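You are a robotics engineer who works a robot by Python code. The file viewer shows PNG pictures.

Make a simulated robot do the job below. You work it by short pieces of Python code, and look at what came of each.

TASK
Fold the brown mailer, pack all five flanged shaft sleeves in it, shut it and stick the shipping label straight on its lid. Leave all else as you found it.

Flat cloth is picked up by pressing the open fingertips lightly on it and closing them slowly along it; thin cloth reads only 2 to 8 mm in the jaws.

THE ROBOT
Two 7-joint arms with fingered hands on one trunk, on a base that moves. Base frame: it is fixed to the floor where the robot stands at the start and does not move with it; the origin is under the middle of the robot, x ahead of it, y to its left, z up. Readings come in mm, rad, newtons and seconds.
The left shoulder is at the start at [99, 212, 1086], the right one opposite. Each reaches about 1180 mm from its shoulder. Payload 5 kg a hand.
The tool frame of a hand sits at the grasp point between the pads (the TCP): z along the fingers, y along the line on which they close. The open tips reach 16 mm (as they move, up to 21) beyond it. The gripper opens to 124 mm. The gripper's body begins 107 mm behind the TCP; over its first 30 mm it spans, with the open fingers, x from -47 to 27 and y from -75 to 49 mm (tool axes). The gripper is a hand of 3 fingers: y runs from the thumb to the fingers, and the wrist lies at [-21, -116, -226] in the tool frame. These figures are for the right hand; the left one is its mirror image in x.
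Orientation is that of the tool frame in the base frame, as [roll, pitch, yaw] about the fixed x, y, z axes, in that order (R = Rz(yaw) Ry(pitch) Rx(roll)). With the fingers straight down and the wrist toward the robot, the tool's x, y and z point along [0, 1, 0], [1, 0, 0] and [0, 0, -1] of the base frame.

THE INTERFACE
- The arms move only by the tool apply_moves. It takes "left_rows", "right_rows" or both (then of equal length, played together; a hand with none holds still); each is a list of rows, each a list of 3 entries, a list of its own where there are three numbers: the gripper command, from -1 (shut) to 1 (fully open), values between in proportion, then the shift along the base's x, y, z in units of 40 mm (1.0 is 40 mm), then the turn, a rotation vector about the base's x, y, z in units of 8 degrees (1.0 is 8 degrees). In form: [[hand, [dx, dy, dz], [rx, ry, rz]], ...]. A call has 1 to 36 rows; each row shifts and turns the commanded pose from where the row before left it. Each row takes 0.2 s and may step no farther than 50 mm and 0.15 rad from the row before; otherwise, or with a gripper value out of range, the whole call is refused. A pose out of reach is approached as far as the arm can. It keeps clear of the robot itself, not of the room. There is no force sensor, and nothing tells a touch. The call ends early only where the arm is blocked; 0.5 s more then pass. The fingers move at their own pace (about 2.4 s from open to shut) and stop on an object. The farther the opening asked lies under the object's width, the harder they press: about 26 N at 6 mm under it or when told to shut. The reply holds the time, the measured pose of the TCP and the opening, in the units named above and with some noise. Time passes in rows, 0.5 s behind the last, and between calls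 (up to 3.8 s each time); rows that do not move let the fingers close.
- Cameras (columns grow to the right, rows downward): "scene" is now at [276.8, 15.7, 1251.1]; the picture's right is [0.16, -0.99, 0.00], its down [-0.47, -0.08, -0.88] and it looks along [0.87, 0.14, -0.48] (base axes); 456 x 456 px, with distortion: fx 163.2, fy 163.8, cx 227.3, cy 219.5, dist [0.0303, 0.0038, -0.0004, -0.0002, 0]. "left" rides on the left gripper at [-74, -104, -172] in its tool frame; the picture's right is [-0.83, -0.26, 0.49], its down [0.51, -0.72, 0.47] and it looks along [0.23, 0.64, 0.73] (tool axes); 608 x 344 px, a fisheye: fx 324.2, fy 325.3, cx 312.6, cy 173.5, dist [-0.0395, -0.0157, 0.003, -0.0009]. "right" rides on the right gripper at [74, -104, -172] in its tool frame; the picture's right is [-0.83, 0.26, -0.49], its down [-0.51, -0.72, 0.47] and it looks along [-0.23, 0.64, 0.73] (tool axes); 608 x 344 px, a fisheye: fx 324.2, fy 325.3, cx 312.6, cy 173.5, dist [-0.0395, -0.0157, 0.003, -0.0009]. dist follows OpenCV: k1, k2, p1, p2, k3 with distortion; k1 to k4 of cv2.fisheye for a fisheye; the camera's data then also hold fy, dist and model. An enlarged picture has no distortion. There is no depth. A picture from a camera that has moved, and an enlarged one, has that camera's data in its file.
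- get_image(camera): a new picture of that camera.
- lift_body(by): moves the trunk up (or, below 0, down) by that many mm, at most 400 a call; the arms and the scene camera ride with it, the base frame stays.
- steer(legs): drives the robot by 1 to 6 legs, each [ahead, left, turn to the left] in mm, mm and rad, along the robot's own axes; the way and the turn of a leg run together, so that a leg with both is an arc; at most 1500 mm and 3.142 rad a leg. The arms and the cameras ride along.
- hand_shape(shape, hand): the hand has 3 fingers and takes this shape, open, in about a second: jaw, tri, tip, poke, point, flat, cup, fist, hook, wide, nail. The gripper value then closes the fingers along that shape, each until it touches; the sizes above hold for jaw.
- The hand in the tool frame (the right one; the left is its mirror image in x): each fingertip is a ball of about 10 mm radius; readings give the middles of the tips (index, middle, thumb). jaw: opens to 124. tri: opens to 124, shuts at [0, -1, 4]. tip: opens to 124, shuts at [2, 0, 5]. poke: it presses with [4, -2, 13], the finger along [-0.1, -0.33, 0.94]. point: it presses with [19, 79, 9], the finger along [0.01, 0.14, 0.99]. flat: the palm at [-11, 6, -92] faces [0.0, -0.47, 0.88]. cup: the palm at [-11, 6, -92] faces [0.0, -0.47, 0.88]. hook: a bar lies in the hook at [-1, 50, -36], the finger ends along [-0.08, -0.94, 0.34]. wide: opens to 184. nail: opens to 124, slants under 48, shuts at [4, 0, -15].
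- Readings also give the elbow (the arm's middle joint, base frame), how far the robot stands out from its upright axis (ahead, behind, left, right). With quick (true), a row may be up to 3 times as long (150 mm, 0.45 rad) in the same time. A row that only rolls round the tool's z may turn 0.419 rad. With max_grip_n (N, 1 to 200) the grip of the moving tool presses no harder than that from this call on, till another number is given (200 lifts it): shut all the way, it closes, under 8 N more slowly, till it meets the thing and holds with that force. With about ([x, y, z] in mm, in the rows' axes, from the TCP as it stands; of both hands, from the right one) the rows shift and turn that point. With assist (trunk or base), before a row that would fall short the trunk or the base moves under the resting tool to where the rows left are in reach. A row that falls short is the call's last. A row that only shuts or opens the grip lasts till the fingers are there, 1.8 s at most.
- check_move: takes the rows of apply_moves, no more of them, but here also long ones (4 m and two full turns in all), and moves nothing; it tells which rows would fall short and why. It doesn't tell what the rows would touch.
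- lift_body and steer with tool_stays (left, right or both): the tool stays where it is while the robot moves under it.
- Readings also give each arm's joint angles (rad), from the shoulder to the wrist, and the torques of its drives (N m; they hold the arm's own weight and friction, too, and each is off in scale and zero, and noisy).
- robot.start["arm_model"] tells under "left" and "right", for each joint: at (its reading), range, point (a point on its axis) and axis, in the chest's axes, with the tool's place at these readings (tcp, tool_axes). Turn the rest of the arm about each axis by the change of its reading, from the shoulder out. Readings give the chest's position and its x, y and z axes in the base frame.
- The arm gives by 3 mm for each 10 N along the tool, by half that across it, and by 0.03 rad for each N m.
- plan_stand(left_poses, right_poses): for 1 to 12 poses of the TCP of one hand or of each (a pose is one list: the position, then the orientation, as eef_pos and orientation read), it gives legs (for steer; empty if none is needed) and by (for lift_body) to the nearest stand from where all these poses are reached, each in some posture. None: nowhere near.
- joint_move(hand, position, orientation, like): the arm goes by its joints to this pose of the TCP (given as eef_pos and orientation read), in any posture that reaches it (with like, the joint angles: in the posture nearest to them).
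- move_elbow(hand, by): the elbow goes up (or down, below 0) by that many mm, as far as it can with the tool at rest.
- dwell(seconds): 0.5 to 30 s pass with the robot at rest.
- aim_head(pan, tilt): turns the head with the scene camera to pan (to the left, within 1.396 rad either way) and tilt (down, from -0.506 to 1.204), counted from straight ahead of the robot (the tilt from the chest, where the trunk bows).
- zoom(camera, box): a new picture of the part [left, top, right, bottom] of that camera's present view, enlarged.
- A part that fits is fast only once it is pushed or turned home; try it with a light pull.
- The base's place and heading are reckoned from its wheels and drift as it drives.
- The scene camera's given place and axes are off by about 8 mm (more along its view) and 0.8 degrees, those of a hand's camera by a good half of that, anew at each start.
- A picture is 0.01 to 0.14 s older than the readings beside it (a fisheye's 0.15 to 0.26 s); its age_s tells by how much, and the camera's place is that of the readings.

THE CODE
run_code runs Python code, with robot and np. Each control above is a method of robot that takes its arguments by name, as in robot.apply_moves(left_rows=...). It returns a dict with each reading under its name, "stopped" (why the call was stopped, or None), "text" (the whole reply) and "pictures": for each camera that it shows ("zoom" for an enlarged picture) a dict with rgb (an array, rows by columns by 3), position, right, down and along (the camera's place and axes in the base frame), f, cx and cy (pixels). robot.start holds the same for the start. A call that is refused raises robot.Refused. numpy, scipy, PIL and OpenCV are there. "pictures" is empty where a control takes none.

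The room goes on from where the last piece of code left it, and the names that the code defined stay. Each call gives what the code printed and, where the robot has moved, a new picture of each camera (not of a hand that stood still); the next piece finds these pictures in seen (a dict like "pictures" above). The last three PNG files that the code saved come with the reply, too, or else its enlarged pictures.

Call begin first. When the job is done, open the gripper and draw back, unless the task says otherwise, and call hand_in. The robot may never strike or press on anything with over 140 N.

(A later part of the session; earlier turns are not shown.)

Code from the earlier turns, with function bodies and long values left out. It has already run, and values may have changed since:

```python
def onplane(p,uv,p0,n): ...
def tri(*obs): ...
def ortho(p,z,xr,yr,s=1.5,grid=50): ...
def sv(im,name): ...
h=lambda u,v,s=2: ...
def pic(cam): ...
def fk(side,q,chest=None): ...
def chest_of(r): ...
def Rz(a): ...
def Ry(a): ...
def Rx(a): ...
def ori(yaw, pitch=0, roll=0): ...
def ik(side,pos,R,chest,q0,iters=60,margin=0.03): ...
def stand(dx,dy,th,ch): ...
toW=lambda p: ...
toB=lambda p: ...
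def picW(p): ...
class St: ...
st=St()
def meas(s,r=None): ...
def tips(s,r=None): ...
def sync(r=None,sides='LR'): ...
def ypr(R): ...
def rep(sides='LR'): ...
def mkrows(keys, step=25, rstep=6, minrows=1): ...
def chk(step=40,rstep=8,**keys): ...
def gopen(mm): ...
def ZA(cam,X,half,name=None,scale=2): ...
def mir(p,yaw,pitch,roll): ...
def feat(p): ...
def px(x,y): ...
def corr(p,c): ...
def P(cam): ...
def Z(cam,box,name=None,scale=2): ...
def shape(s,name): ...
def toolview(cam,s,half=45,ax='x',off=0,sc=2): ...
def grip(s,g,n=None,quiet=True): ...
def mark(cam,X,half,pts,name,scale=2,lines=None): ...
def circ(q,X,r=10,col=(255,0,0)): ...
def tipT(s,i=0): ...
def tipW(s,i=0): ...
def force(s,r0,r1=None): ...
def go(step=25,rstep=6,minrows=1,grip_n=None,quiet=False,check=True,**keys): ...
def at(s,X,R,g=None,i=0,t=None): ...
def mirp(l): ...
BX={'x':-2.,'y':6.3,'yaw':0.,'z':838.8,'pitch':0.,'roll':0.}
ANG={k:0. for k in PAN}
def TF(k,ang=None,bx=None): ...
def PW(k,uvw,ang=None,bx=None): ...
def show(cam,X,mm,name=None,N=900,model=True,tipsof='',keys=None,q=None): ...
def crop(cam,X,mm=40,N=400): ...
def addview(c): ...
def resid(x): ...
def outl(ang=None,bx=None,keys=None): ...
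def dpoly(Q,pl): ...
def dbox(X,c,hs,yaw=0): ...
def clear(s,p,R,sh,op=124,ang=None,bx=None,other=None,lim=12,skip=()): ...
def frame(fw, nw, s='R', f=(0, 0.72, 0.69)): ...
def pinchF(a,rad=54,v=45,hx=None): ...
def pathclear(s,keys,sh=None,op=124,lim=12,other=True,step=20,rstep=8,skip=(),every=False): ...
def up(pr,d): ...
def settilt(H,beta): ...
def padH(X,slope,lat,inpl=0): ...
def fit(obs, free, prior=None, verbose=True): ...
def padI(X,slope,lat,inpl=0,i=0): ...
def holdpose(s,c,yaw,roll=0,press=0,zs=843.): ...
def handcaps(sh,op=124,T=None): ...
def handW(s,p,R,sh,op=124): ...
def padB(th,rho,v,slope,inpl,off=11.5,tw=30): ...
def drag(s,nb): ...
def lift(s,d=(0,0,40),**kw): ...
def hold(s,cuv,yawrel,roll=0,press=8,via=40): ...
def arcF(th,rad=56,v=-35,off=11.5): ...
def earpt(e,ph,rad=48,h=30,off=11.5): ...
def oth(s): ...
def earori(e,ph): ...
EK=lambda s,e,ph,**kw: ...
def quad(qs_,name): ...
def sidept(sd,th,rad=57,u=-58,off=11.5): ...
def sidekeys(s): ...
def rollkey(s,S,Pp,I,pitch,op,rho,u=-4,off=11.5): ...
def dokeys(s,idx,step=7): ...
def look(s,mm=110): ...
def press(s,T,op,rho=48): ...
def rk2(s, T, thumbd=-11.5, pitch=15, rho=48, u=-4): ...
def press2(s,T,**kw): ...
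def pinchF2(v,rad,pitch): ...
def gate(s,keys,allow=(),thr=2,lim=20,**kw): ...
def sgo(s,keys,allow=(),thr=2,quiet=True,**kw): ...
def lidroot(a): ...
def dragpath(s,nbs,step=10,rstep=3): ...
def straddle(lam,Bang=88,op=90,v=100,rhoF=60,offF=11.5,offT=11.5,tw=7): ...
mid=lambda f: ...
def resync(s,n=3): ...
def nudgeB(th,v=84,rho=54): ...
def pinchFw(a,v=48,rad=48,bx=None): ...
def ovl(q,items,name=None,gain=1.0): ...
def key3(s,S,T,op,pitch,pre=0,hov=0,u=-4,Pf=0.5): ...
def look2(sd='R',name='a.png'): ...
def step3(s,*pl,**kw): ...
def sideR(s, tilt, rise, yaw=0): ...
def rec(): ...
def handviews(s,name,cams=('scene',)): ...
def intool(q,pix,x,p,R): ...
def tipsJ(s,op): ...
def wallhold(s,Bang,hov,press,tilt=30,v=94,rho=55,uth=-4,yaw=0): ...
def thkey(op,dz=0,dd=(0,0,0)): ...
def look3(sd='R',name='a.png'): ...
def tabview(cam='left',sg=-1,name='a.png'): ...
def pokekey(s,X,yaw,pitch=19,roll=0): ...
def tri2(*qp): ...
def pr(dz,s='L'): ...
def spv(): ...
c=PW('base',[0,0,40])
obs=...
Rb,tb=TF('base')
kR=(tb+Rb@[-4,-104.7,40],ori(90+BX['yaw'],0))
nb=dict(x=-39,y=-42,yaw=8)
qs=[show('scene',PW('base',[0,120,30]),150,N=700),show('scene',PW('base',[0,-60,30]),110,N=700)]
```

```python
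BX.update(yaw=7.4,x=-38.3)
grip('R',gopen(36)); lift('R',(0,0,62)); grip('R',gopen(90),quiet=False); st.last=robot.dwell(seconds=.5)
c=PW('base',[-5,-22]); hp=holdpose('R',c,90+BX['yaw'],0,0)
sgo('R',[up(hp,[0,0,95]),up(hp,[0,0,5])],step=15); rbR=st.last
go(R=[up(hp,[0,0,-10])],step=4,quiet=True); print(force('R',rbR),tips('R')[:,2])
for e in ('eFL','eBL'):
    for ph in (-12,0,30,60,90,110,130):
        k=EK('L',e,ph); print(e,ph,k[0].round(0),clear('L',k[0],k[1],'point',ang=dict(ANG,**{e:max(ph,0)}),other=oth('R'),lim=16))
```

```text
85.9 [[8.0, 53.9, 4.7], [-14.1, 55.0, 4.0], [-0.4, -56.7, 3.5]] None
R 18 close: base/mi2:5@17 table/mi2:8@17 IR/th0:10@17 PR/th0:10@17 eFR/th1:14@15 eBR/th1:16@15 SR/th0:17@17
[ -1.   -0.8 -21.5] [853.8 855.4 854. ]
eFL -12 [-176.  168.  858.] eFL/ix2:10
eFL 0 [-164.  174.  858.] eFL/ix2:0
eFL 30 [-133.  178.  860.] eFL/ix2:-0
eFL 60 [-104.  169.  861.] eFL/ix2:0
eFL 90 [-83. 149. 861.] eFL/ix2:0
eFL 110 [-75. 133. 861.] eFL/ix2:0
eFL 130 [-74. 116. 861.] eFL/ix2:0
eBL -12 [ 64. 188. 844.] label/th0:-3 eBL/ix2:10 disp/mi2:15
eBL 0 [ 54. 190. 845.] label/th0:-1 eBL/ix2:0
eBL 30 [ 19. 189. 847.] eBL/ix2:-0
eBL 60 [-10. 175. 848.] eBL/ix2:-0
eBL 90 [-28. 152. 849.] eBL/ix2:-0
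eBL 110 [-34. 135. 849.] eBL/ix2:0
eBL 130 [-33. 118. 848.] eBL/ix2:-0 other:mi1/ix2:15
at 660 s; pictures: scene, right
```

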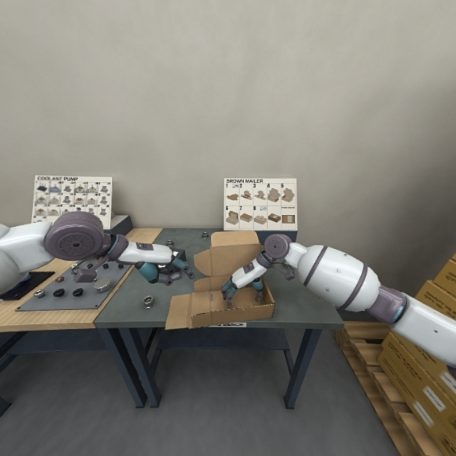

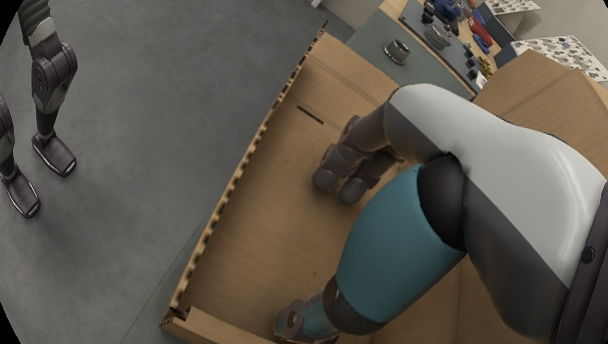

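```python
e='eFL'; k0=EK('L',e,-16)
sgo('L',[up(k0,[0,0,100]),k0],step=20)
K=[EK('L',e,ph) for ph in (0,20,40,60,80,100,115,127)]
gate('L',K,allow=(e,)); go(L=K,step=10,quiet=True); ANG[e]=127
qa=show('left',PW('base',[-50,90,40]),80,N=700,tipsof='L')
K=[EK('L',e,ph) for ph in (105,85,70)]; go(L=K,step=10,quiet=True); ANG[e]=88
sgo('L',[up(K[-1],[0,15,90])])
qs=[qa,show('left',PW('base',[-40,100,40]),80,N=700),show('scene',PW('base',[-40,100,40]),80,N=700),show('right',PW('base',[-40,100,40]),80,N=700)]
quad(qs,'a.png')
```

```text
L 20 close: eFL/ix2:11@15
L 19 close: eFL/ix2:-11@3 SL/ix2:18@3
L 10 close: eFL/ix2:16@0
at 670 s; pictures: scene, right, left, a.png
```

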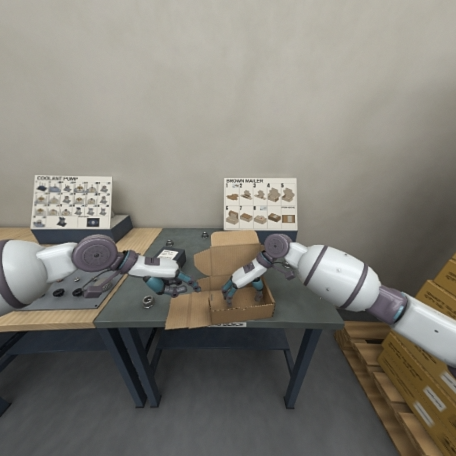

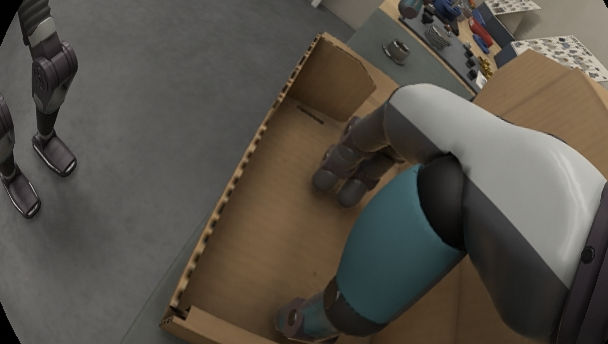

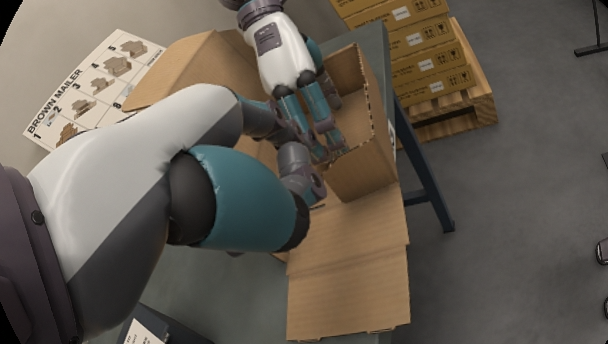

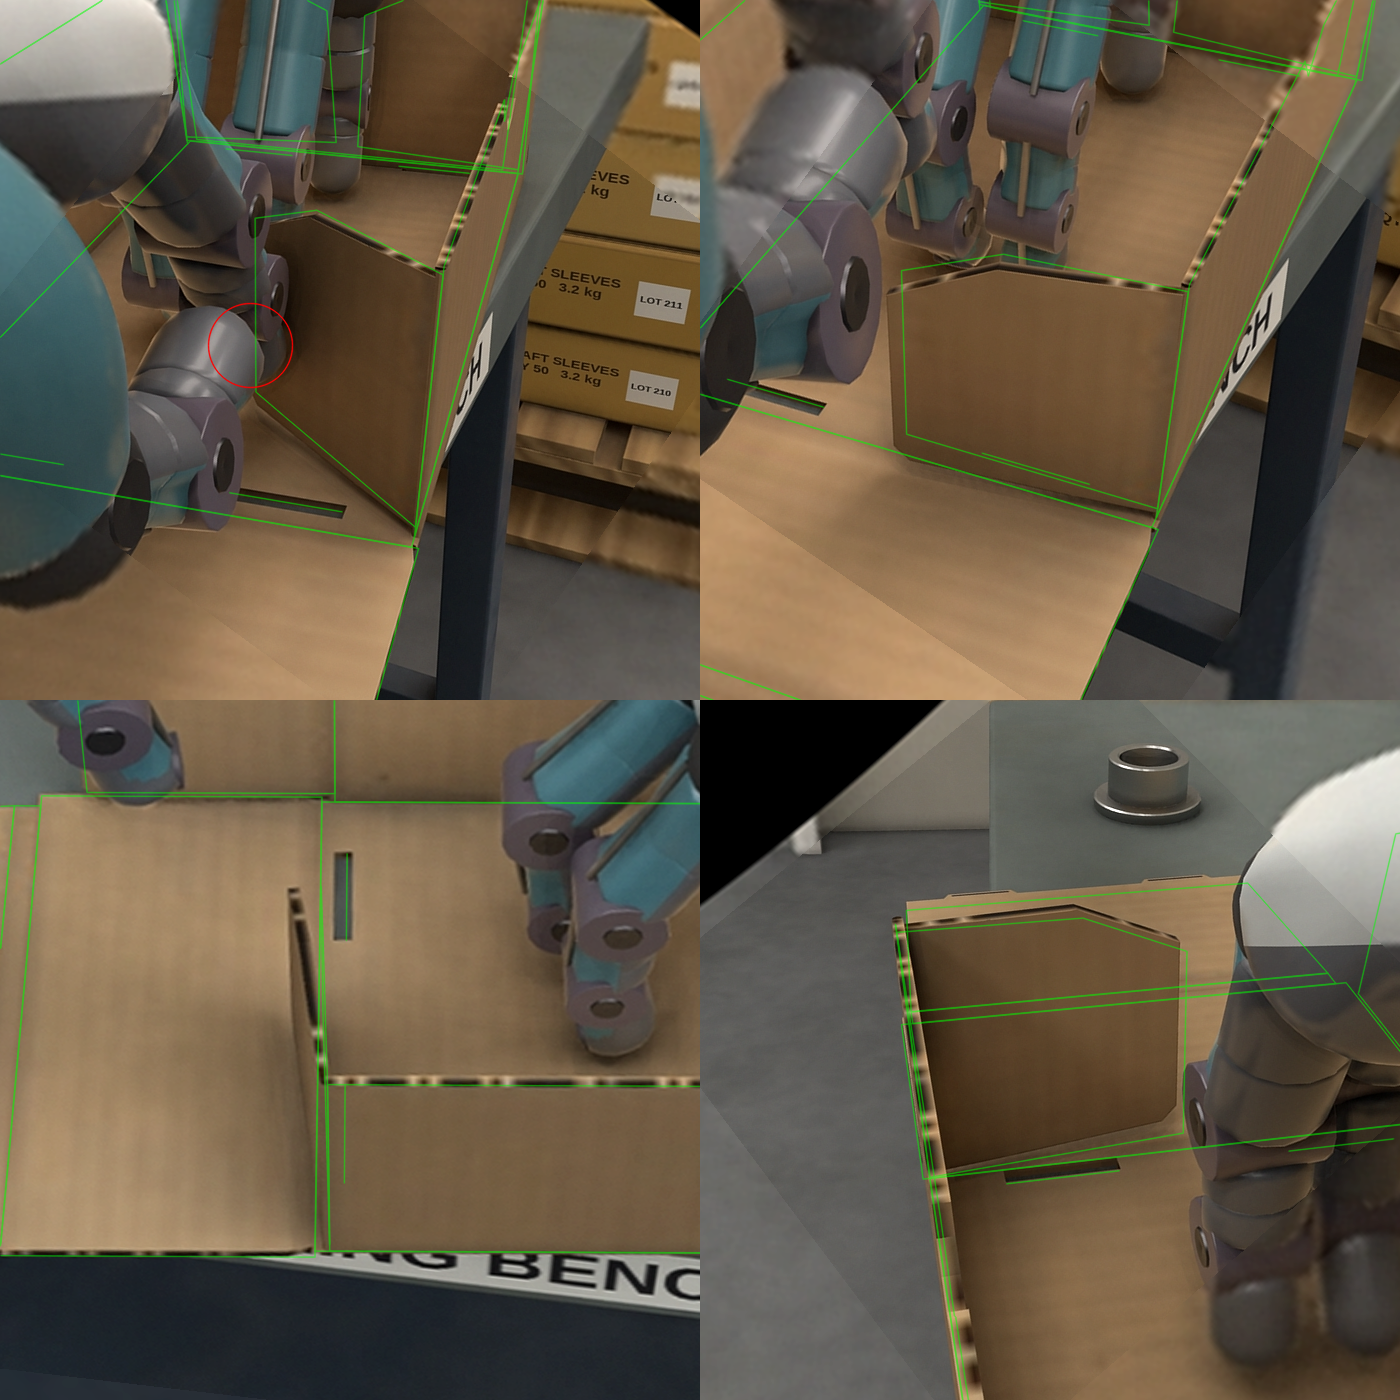

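```python
ANG['eFL']=84
def mind(s,p,R,sh,op=124,ang=None,skip=(),other=None):
    c=clear(s,p,R,sh,op,ang,other=other,lim=60,skip=skip).split()
    return (float(c[0].rsplit(':',1)[1]),c[:3]) if c else (60,[])
out=[]
for yw in (-100,-90,-80,-70):
  for pi in (0,10,20):
    for ro in (-15,0,15):
        k=at('L',earpt('eBL',-12,h=32),ori(yw,pi,ro)); d=mind('L',k[0],k[1],'point',skip=('SL','table','PL','IL')); out.append((d[0],yw,pi,ro,clear('L',k[0],k[1],'point',lim=30)))
for o in sorted(out)[::-1][:16]: print(o)
```

```text
(10.0, -70, 20, -15, 'eBL/ix2:10 label/palm:10 table/ix2:22 SL/ix2:26 disp/palm:29')
(10.0, -70, 10, -15, 'eBL/ix2:10 table/ix2:22 SL/ix2:26')
(10.0, -70, 0, -15, 'eBL/ix2:10 table/ix2:22 SL/ix2:26')
(10.0, -80, 20, 0, 'eBL/ix2:10 label/palm:22 table/ix2:22 SL/ix2:26')
(10.0, -80, 10, 0, 'eBL/ix2:10 table/ix2:22 SL/ix2:26')
(10.0, -80, 10, -15, 'eBL/ix2:10 label/th0:22 table/ix2:22 SL/ix2:26 disp/mi2:28')
(10.0, -80, 0, 0, 'eBL/ix2:10 DL/ix0:16 table/ix2:22 SL/ix2:26')
(10.0, -80, 0, -15, 'eBL/ix2:10 table/ix2:22 SL/ix2:26')
(10.0, -90, 20, 15, 'eBL/ix2:10 label/th0:20 table/ix2:22 SL/ix2:26')
(10.0, -90, 10, 0, 'eBL/ix2:10 table/ix2:22 label/th0:24 SL/ix2:26 disp/mi2:28')
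(10.0, -90, 10, -15, 'eBL/ix2:10 label/th0:16 disp/mi2:19 table/ix2:22 SL/ix2:26')
(10.0, -90, 0, 0, 'eBL/ix2:10 DL/ix0:17 table/ix2:22 SL/ix2:26')
(10.0, -90, 0, -15, 'eBL/ix2:10 table/ix2:22 SL/ix2:26 disp/mi2:29')
(10.0, -100, 10, 15, 'eBL/ix2:10 label/th0:22 table/ix2:22 SL/ix2:26 DL/ix0:29')
(10.0, -100, 10, 0, 'eBL/ix2:10 label/th0:20 table/ix2:22 disp/th0:23 SL/ix2:26')
(10.0, -100, 10, -15, 'eBL/ix2:10 disp/th0:10 label/th0:17 table/ix2:22 SL/ix2:26')
at 670 s; pictures: none, as the robot has not moved
```

```python
e='eBL'; RB=ori(-80,8,-3)
EB=lambda ph,rad=48: at('L',earpt(e,ph,h=32,rad=rad),RB)
k0=EB(-15)
sgo('L',[up(k0,[-60,45,100]),up(k0,[0,30,70]),k0],step=15,thr=6)
K=[EB(ph) for ph in (0,20,40,60,80,100,115,129)]
gate('L',K,allow=(e,)); go(L=K,step=10,quiet=True); ANG[e]=129
qa=show('left',PW('base',[50,90,40]),80,N=700,tipsof='L')
K=[EB(ph) for ph in (105,85,70)]; go(L=K,step=10,quiet=True); ANG[e]=86
sgo('L',[up(K[-1],[-10,15,0]),up(K[-1],[-30,20,90])])
qs=[qa,show('left',PW('base',[0,100,40]),90,N=700),show('scene',PW('base',[0,100,40]),90,N=700),show('right',PW('base',[0,100,40]),90,N=700)]
quad(qs,'a.png')
```

```text
L 25 close: eBL/ix2:12@21 DL/ix2:20@15
L 16 close: eBL/ix2:-9@2 DL/palm:-3@15 B/mi0:16@15 eFL/ix2:17@11 other:mi1/ix2:18@15
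Traceback (most recent call last):
  File "code148", line 6, in <module>
    gate('L',K,allow=(e,)); go(L=K,step=10,quiet=True); ANG[e]=129
    ~~~~^^^^^^^^^^^^^^^^^^
  File "code80", line 13, in gate
    if bad: raise RuntimeError('path touches '+str(bad))
            ^^^^^^^^^^^^^^^^^^^^^^^^^^^^^^^^^^^^^^^^^^^^
RuntimeError: path touches ['DL']
at 675 s; pictures: scene, left
```

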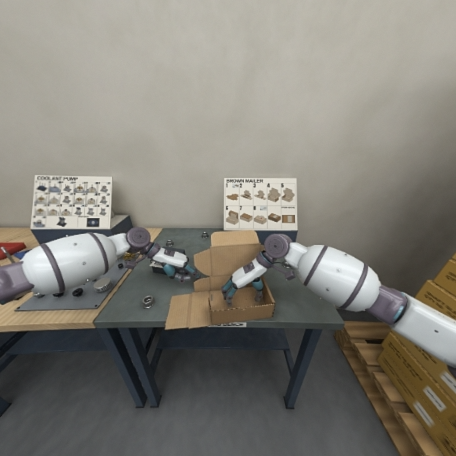

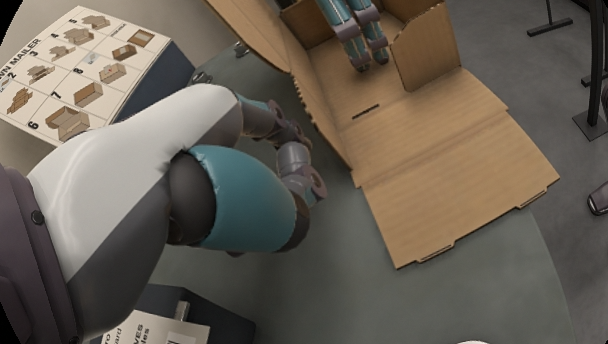

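```python
def EB(ph,rad=48):
    t=np.clip((ph-20)/80,0,1); return at('L',earpt(e,ph,h=32,rad=rad),ori(-80+12*t,8+10*t,-3+5*t))
K=[EB(ph) for ph in (0,20,40,60,80,100,115,129)]
gate('L',K,allow=(e,),thr=6); go(L=K,step=10,quiet=True); ANG[e]=129
qa=show('left',PW('base',[50,90,40]),80,N=700,tipsof='L')
K=[EB(ph) for ph in (105,85,70)]; go(L=K,step=10,quiet=True); ANG[e]=86
sgo('L',[up(K[-1],[-10,15,0]),up(K[-1],[-30,20,90])])
qs=[qa,show('left',PW('base',[0,100,40]),90,N=700),show('scene',PW('base',[0,100,40]),90,N=700),show('right',PW('base',[0,100,40]),90,N=700)]
quad(qs,'a.png')
```

```text
L 18 close: eBL/ix2:-9@2 eFL/th2:12@17 other:mi1/ix2:18@17 DL/mi0:20@17
L 12 close: eBL/ix2:19@0
at 683 s; pictures: scene, left, a.png
```

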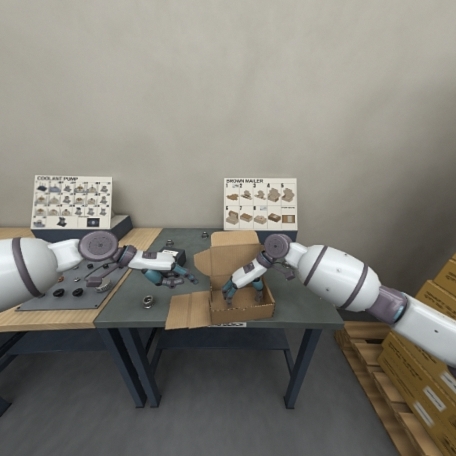

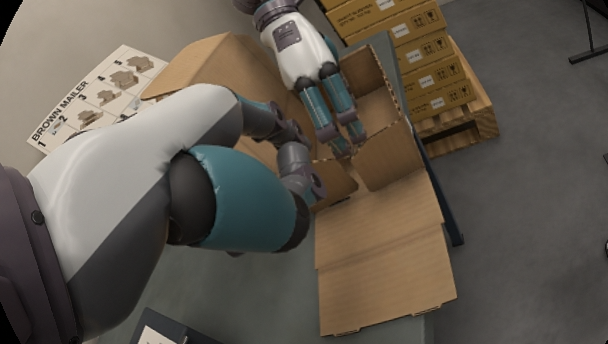

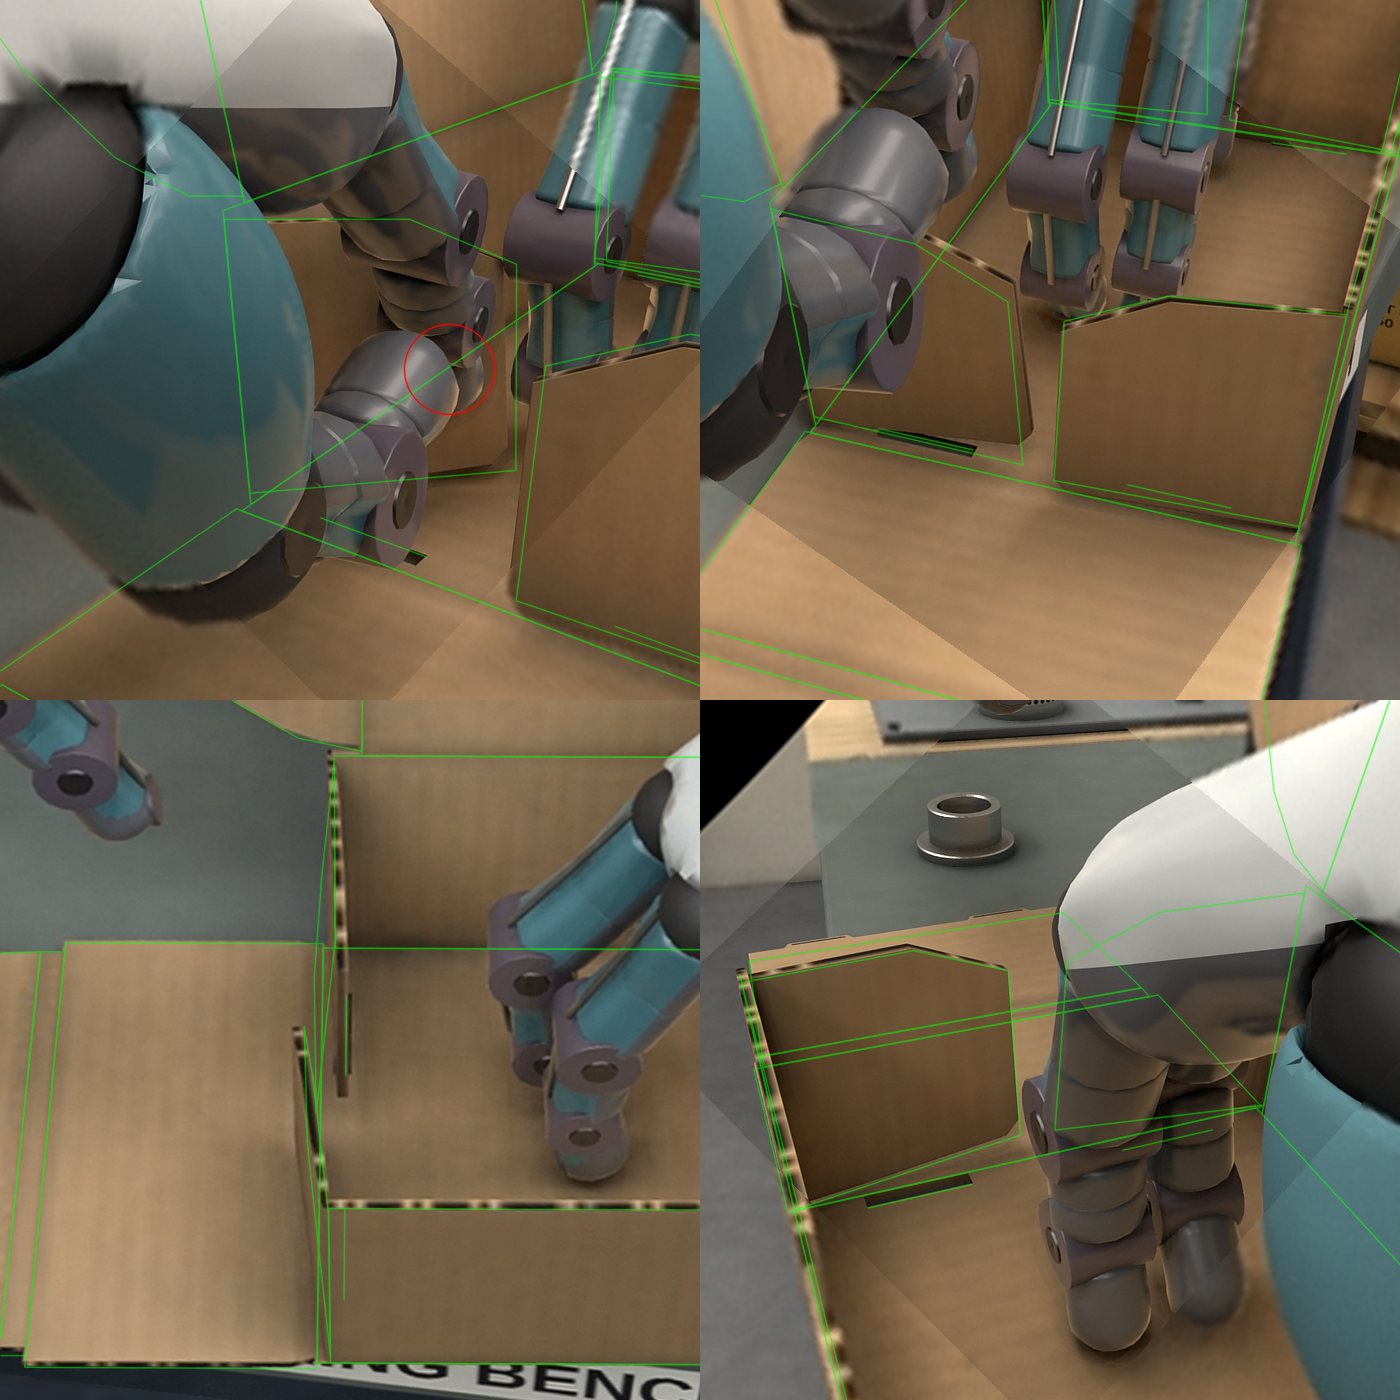

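```python
ANG['eBL']=92
Rn=ori(-72,8,0); EN=lambda ph: at('L',earpt('eBL',ph,h=46,rad=50,off=-11.5),Rn)
k0=EN(100)
sgo('L',[up(k0,[-5,10,55]),k0],step=15,thr=3)
gate('L',[EN(86)],allow=('eBL',)); go(L=[EN(86)],step=4,quiet=True); go(L=[k0],step=6,quiet=True); ANG['eBL']=87
sgo('L',[up(k0,[-5,10,60])],step=15)
qs=[show('left',PW('base',[0,100,40]),90,N=700),show('scene',PW('base',[0,100,40]),90,N=700)]; quad(qs,'a.png')
SK=sidekeys('L')
for th,k in SK: print(th,k[0].round(0),clear('L',k[0],k[1],'point',ang=dict(ANG,SL=max(th,0)),other=oth('R'),lim=16))
k0=SK[0][1]; K=[(np.array([-150,170,950.]),ori(-45,25)),up(k0,[-15,10,60]),k0]
gate('L',K); chk(L=K+[k for _,k in SK[1:]])
```

```text
L 13 close: eBL/ix1:-9@12 DL/mi0:13@12 other:mi0/ix2:15@10 eFL/th2:19@12
Traceback (most recent call last):
  File "code150", line 4, in <module>
    sgo('L',[up(k0,[-5,10,55]),k0],step=15,thr=3)
    ~~~^^^^^^^^^^^^^^^^^^^^^^^^^^^^^^^^^^^^^^^^^^
  File "code80", line 15, in sgo
    gate(s,keys,allow,thr); return go(**{s:keys},quiet=quiet,**kw)
    ~~~~^^^^^^^^^^^^^^^^^^
  File "code80", line 13, in gate
    if bad: raise RuntimeError('path touches '+str(bad))
            ^^^^^^^^^^^^^^^^^^^^^^^^^^^^^^^^^^^^^^^^^^^^
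RuntimeError: path touches ['eBL']
at 683 s; pictures: none, as the robot has not moved
```

```python
out=[]
for yw in (-70,-55,-40,-25):
  for pi in (-15,-8,0,8):
    for ro in (-10,0,10,20):
        k=at('L',earpt('eBL',100,h=46,rad=56,off=-11.5),ori(yw,pi,ro)); d=mind('L',k[0],k[1],'point',other=oth('R')); out.append((d[0],yw,pi,ro,d[1]))
for o in sorted(out)[::-1][:12]: print(o)
```

```text
(7.0, -25, -15, 20, ['eBL/ix1:7', 'other:mi0/ix1:10', 'eFL/th2:20'])
(5.0, -25, -8, 20, ['eBL/ix1:5', 'other:mi0/ix1:12', 'eFL/th1:13'])
(5.0, -40, -15, 20, ['eBL/ix1:5', 'other:mi0/ix1:12', 'eFL/th2:16'])
(4.0, -25, -15, 10, ['eBL/ix1:4', 'other:mi0/ix1:12', 'eFL/th2:20'])
(4.0, -55, -15, 20, ['eBL/ix1:4', 'other:mi0/ix1:13', 'eFL/th2:14'])
(3.0, -25, 0, 20, ['eFL/th1:3', 'eBL/ix1:4', 'other:mi0/ix1:13'])
(3.0, -25, -8, 10, ['eBL/ix1:3', 'eFL/th2:13', 'other:mi0/ix1:14'])
(3.0, -40, -8, 20, ['eBL/ix1:3', 'eFL/th2:9', 'other:mi0/ix1:13'])
(3.0, -40, -15, 10, ['eBL/ix1:3', 'other:mi0/ix1:13', 'eFL/th2:18'])
(3.0, -70, -15, 20, ['eBL/ix1:3', 'other:mi1/ix2:14', 'eFL/th2:15'])
(2.0, -25, 0, 10, ['eBL/ix1:2', 'eFL/th2:4', 'other:mi1/ix2:14'])
(2.0, -25, -15, 0, ['eBL/ix1:2', 'other:mi1/ix2:14', 'eFL/th2:20'])
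at 683 s; pictures: none, as the robot has not moved
```

```python
SK=sidekeys('L')
for th,k in SK: print(th,k[0].round(0),clear('L',k[0],k[1],'point',ang=dict(ANG,SL=max(th,0)),other=oth('R'),lim=16))
k0=SK[0][1]; K=[(np.array([-150,170,950.]),ori(-50,25)),up(k0,[-15,10,60]),k0]
gate('L',K); chk(L=K+[k for _,k in SK[1:]])
```

```text
-6 [-195.  148.  768.] 
-6 [-160.  153.  768.] SL/ix1:2 table/ix2:3 PL/ix1:4 IL/ix1:6
5 [-160.  155.  778.] SL/ix1:-2 PL/ix1:-0 IL/ix1:3 table/ix2:3
15 [-160.  155.  789.] SL/ix1:-0 PL/ix1:1 table/ix2:3 IL/ix1:3
28 [-154.  158.  804.] SL/ix2:0 PL/ix1:3 IL/ix1:3 table/ix2:10
42 [-142.  162.  821.] SL/ix2:0 PL/ix1:6 IL/ix1:7
56 [-124.  164.  838.] SL/ix2:0 PL/ix1:8 IL/ix1:11
70 [-106.  161.  854.] SL/ix2:0 PL/ix2:9 IL/ix1:13
82 [-89. 155. 864.] SL/ix2:0 eFL/ix2:7 PL/ix2:9 IL/ix2:15
91 [-79. 148. 869.] eFL/ix2:-3 SL/ix2:-0 PL/ix2:9 IL/ix2:15
L 31 close: SL/ix2:16@29
every row is in reach
left fingertips at the last pose, as now bent (base frame): [[706.0, 40.0, 900.0], [684.0, 149.0, 932.0], [679.0, 82.0, 916.0]]
at 683 s; pictures: scene
```

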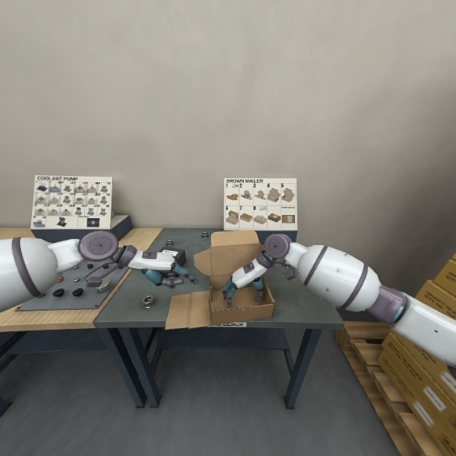

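```python
SK2=[(th,up(k,[-3 if th<=15 else 0,0,0])) for th,k in SK]
k0=SK2[0][1]; K=[(np.array([-150,170,950.]),ori(-50,25)),up(k0,[-15,10,60]),k0]
sgo('L',K,step=20); rb=st.last
go(L=[k for _,k in SK2[1:5]],step=8,quiet=True); ANG['SL']=28; print(force('L',rb))
qs=[show('left',PW('base',[-20,150,30]),110,N=700,tipsof='L'),show('scene',PW('base',[-20,130,30]),130,N=700,tipsof='L')]; quad(qs,'a.png')
```

```text
L 31 close: SL/ix2:19@29
[ 9.1 -6.5 -2.2]
at 690 s; pictures: scene, left, a.png
```

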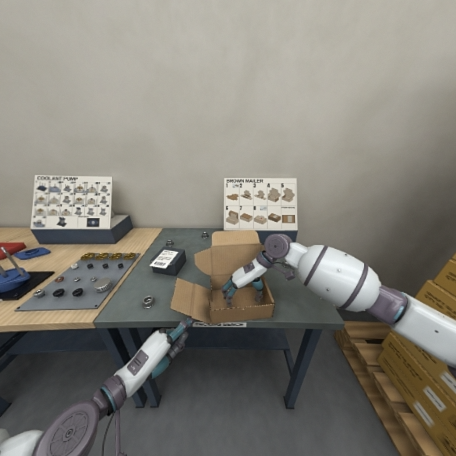

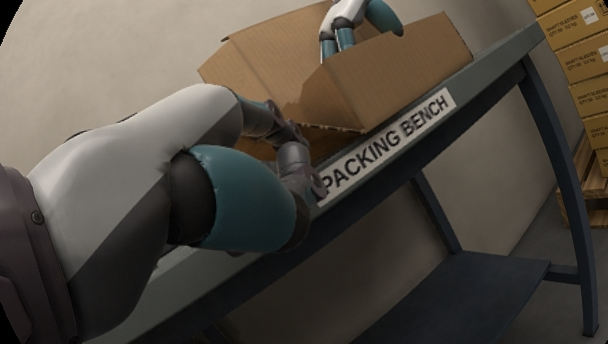

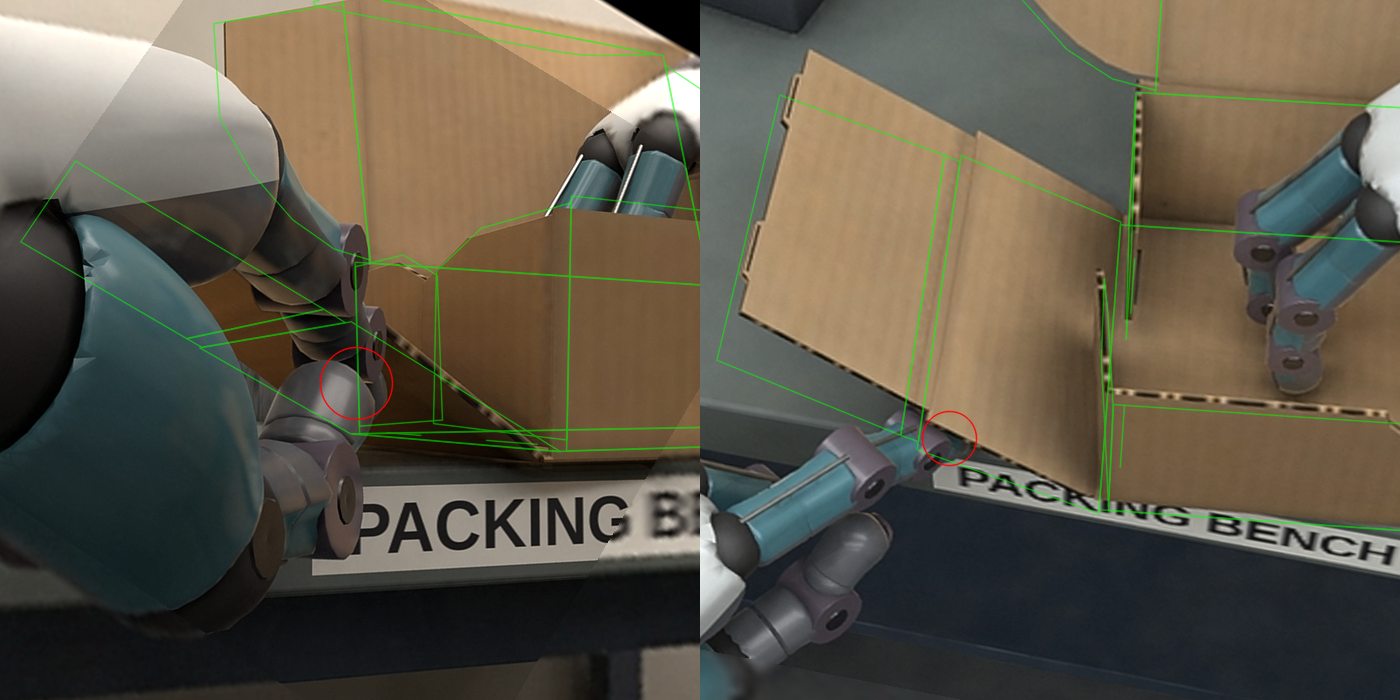

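```python
go(L=[k for _,k in SK2[5:9]],step=8,quiet=True); ANG['SL']=82
qs=[show('left',PW('base',[-20,110,50]),110,N=700,tipsof='L'),show('scene',PW('base',[-10,100,50]),110,N=700,tipsof='L'),show('right',PW('base',[-10,100,50]),110,N=700),show('scene',PW('base',[-10,-80,50]),110,N=700)]; quad(qs,'a.png')
```

```text
at 693 s; pictures: scene, left, a.png
```

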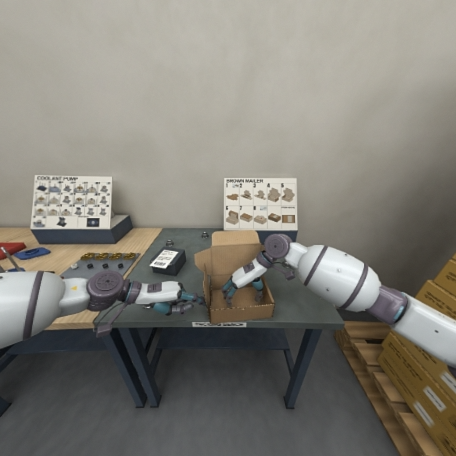

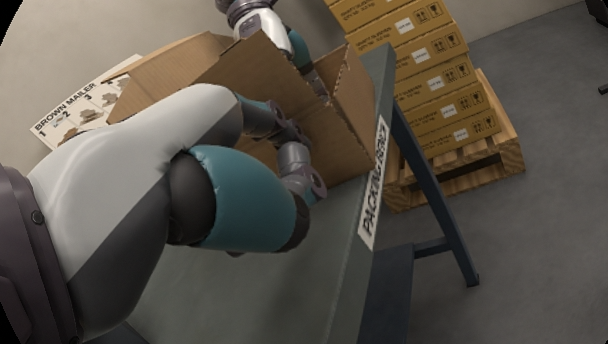

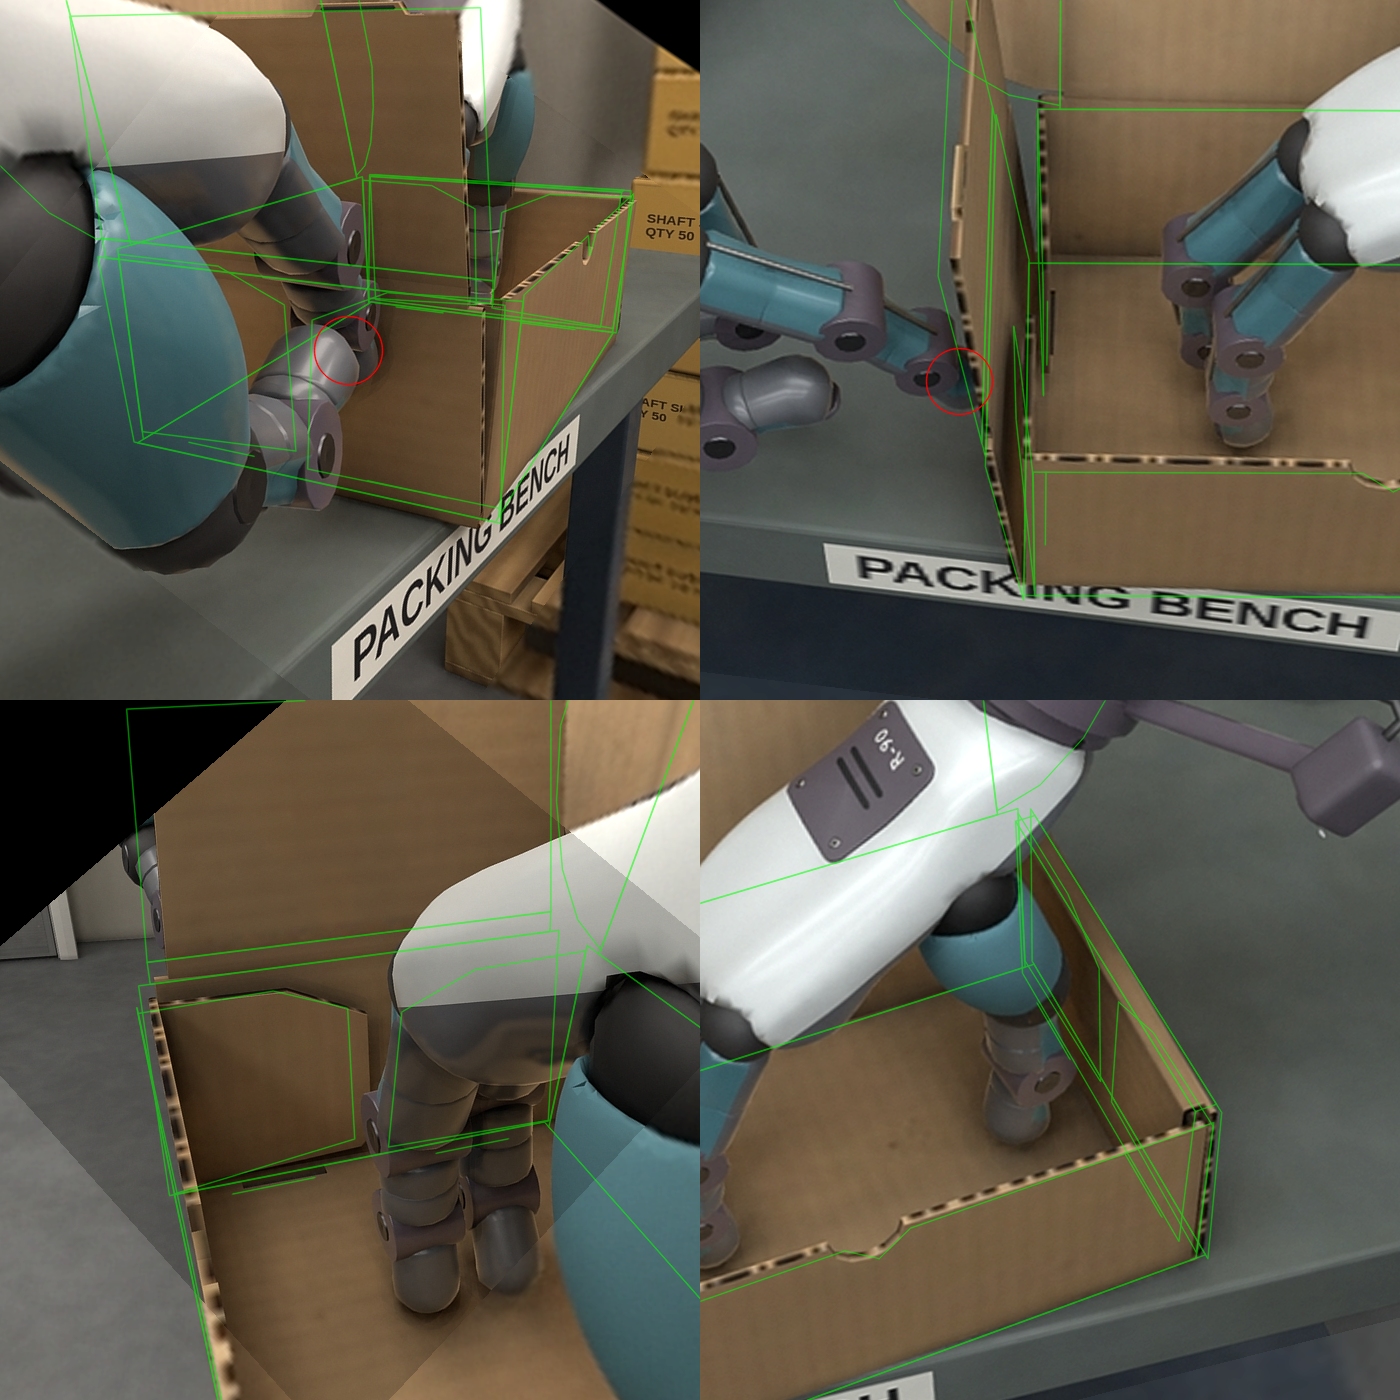

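```python
obs=[(qs[1],'F',(-142.04,104.69),(333,458)),(qs[1],'B',(142.04,104.69),(343,97)),(qs[1],'SL',(-70.78,108.13),(322,583)),(qs[1],'SL',(-70.78,181.855),(288,450)),
(qs[3],'F',(-142.04,-104.69),(505,422)),(qs[3],'SR',(-70.78,-108.13),(503,556)),(qs[0],'SL',(-70.78,108.13),(482,527)),(qs[0],'SL',(-70.78,181.855),(485,307)),(qs[2],'F',(-142.04,104.69),(154,300)),(qs[2],'base',(-22.2,101.4,1.5),(327,469))]
fit(obs,['x','y','yaw','SL','B'])
k=at('L',sidept('L',92,u=-15),ori(-78,22)); go(L=[k],step=5,quiet=True)
K=[at('L',sidept('L',th,u=-15),ori(-78,22+(92-th)*.5)) for th in (75,60,45)]
go(L=K,step=10,quiet=True); ANG.update(SL=55,eFL=88,eBL=91)
sgo('L',[up(K[-1],[-10,60,30]),(np.array([-70,250,1000.]),ori(-84,35))],allow=('SL','PL','IL'))
shape('L','jaw'); st.last=robot.dwell(seconds=.5); print(st.last['left_fingertips']); grip('L',gopen(44),n=25,quiet=False)
lift('R',(0,0,22)); grip('R',gopen(44),quiet=False); st.last=robot.dwell(seconds=.5)
c=PW('base',[-5,-50]); hp=holdpose('R',c,90+BX['yaw'],0,0)
sgo('R',[up(hp,[0,0,8])],step=10); rbR=st.last
go(R=[up(hp,[0,0,-12])],step=4,quiet=True); print(force('R',rbR),tips('R')[:,2])
qs=[show('left',PW('base',[-20,130,50]),130,N=700),show('scene',PW('base',[-10,120,50]),130,N=700),show('right',PW('base',[-10,100,50]),130,N=700),show('scene',PW('base',[-10,-80,50]),110,N=700)]; quad(qs,'a.png')
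```

```text
{'x': -35.1, 'y': -41.7, 'yaw': 6.3, 'SL': 83.1, 'B': 86.2} res [1.4 0.4 1.1 0.6 0.8 0.4 2.  1.5 0.8 1.3]
L 23 close: table/th0:0@0 S1/wrist:7@0 SL/ix2:12@0 PL/ix2:14@0 IL/ix2:16@12
Traceback (most recent call last):
  File "code155", line 7, in <module>
    sgo('L',[up(K[-1],[-10,60,30]),(np.array([-70,250,1000.]),ori(-84,35))],allow=('SL','PL','IL'))
    ~~~^^^^^^^^^^^^^^^^^^^^^^^^^^^^^^^^^^^^^^^^^^^^^^^^^^^^^^^^^^^^^^^^^^^^^^^^^^^^^^^^^^^^^^^^^^^^
  File "code80", line 15, in sgo
    gate(s,keys,allow,thr); return go(**{s:keys},quiet=quiet,**kw)
    ~~~~^^^^^^^^^^^^^^^^^^
  File "code80", line 13, in gate
    if bad: raise RuntimeError('path touches '+str(bad))
            ^^^^^^^^^^^^^^^^^^^^^^^^^^^^^^^^^^^^^^^^^^^^
RuntimeError: path touches ['table']
at 697 s; pictures: scene, left
```

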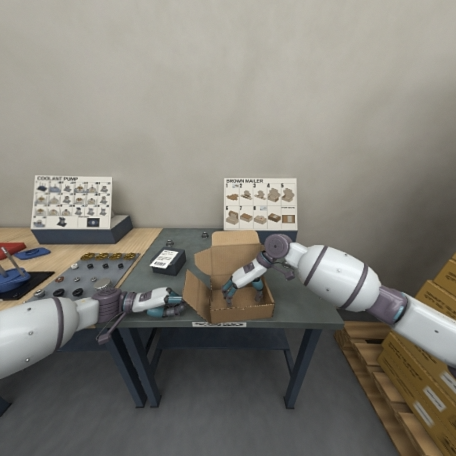

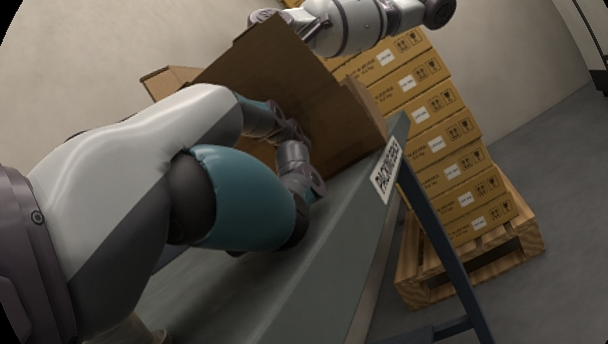

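```python
rep('L'); p,R=st.cmd['L']
K=[(p+[-8,8,22],R),(p+[-15,60,50],R),(np.array([-70,250,1000.]),ori(-84,35))]
sgo('L',K,allow=('table',),step=15)
shape('L','jaw'); st.last=robot.dwell(seconds=.5); print(st.last['left_fingertips']); grip('L',gopen(44),n=25,quiet=False)
lift('R',(0,0,22)); grip('R',gopen(44),quiet=False); st.last=robot.dwell(seconds=.5)
c=PW('base',[-5,-50]); hp=holdpose('R',c,90+BX['yaw'],0,0)
sgo('R',[up(hp,[0,0,8])],step=10); rbR=st.last
go(R=[up(hp,[0,0,-12])],step=4,quiet=True); print(force('R',rbR),tips('R')[:,2])
qs=[show('scene',[-34,305,853],60,N=700),show('scene',PW('base',[-10,120,50]),130,N=700),show('right',PW('base',[-10,100,50]),130,N=700),show('scene',PW('base',[-10,-80,50]),110,N=700)]; quad(qs,'a.png')
```

```text
L point p [-58.8 169.1 825.5] ypr [-78.1  45.4   0.1] err [0.6 0.1 5.2] rerr [ 0.1 -0.  -0.1] open 118.9 elb [-430.6  620.9 1085.5]
   q [1.46, 1.07, -1.48, 1.65, -0.09, 0.75, 1.12] tau [29.78, 12.41, 12.47, 4.85, 0.34, 0.66, 0.23]
L 23 close: IL/ix2:2@2 PL/ix2:2@2 SL/ix2:3@2 table/th0:3@0 S1/wrist:6@0
[[-9.0, 70.4, 5.0], [15.6, 71.1, 5.2], [-0.9, -72.9, 1.9]]
42.3 [[-7.6, 29.0, 5.1], [14.3, 31.6, 4.0], [0.0, -30.9, 3.4]] None
43.2 [[8.5, 31.1, 4.2], [-15.8, 30.9, 4.9], [-0.4, -31.6, 3.6]] None
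R 4 close: IR/th0:-8@3 PR/th0:-8@3 SR/th0:-3@3 eFR/th1:-1@3 base/th2:8@3 table/th2:11@3 eBR/th1:12@3
Traceback (most recent call last):
  File "code156", line 7, in <module>
    sgo('R',[up(hp,[0,0,8])],step=10); rbR=st.last
    ~~~^^^^^^^^^^^^^^^^^^^^^^^^^^^^^^
  File "code80", line 15, in sgo
    gate(s,keys,allow,thr); return go(**{s:keys},quiet=quiet,**kw)
    ~~~~^^^^^^^^^^^^^^^^^^
  File "code80", line 13, in gate
    if bad: raise RuntimeError('path touches '+str(bad))
            ^^^^^^^^^^^^^^^^^^^^^^^^^^^^^^^^^^^^^^^^^^^^
RuntimeError: path touches ['IR', 'PR', 'SR', 'eFR']
at 707 s; pictures: scene, right, left
```

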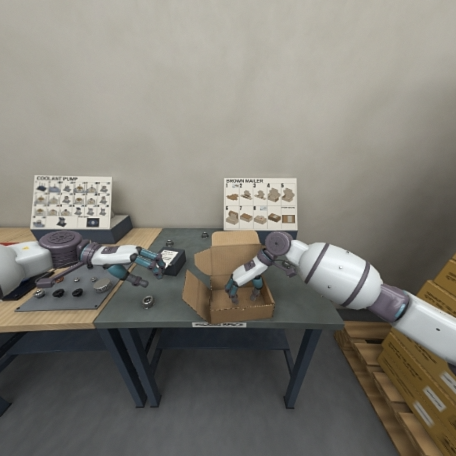

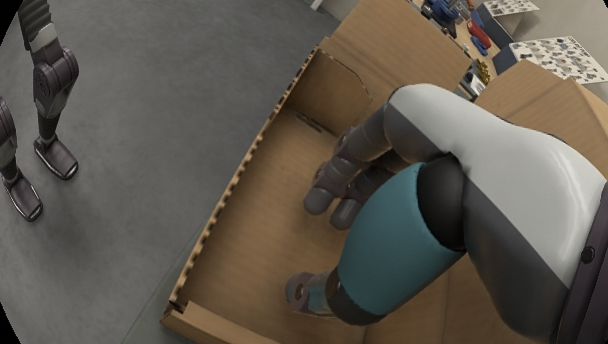

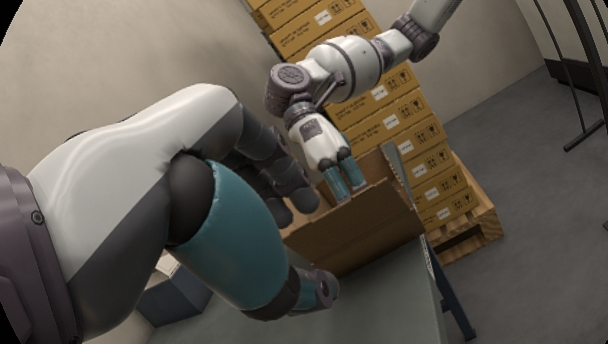

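```python
Rb,tb=TF('base'); kR=(tb+Rb@[-4,-104.7,52],ori(90+BX['yaw'],0)); p,R=st.cmd['R']
sgo('R',[(p+[0,0,80],R),up(kR,[0,0,60]),kR],step=15)
grip('R',-1,n=25,quiet=False); rbR=st.last; lift('R',(0,0,-9),step=3); print(force('R',rbR))
qs=[show('scene',[-34,305,853],60,N=700),show('scene',PW('base',[-10,120,50]),130,N=700),show('right',PW('base',[-10,100,50]),130,N=700),show('scene',PW('base',[-10,-80,50]),110,N=700)]
circ(dict(qs[0],rgb=qs[0]['ov']),np.array([-34,305,866.]))
quad(qs,'a.png')
```

```text
R 23 close: IR/ix2:16@19 PR/ix2:16@19 SR/th2:18@19 eFR/ix2:20@21
1.8 [[7.8, 9.3, 5.1], [-15.9, 9.7, 5.2], [0.3, -14.1, 4.0]] None
[  1.4  -1.9 -14.9]
at 714 s; pictures: scene, right, a.png
```

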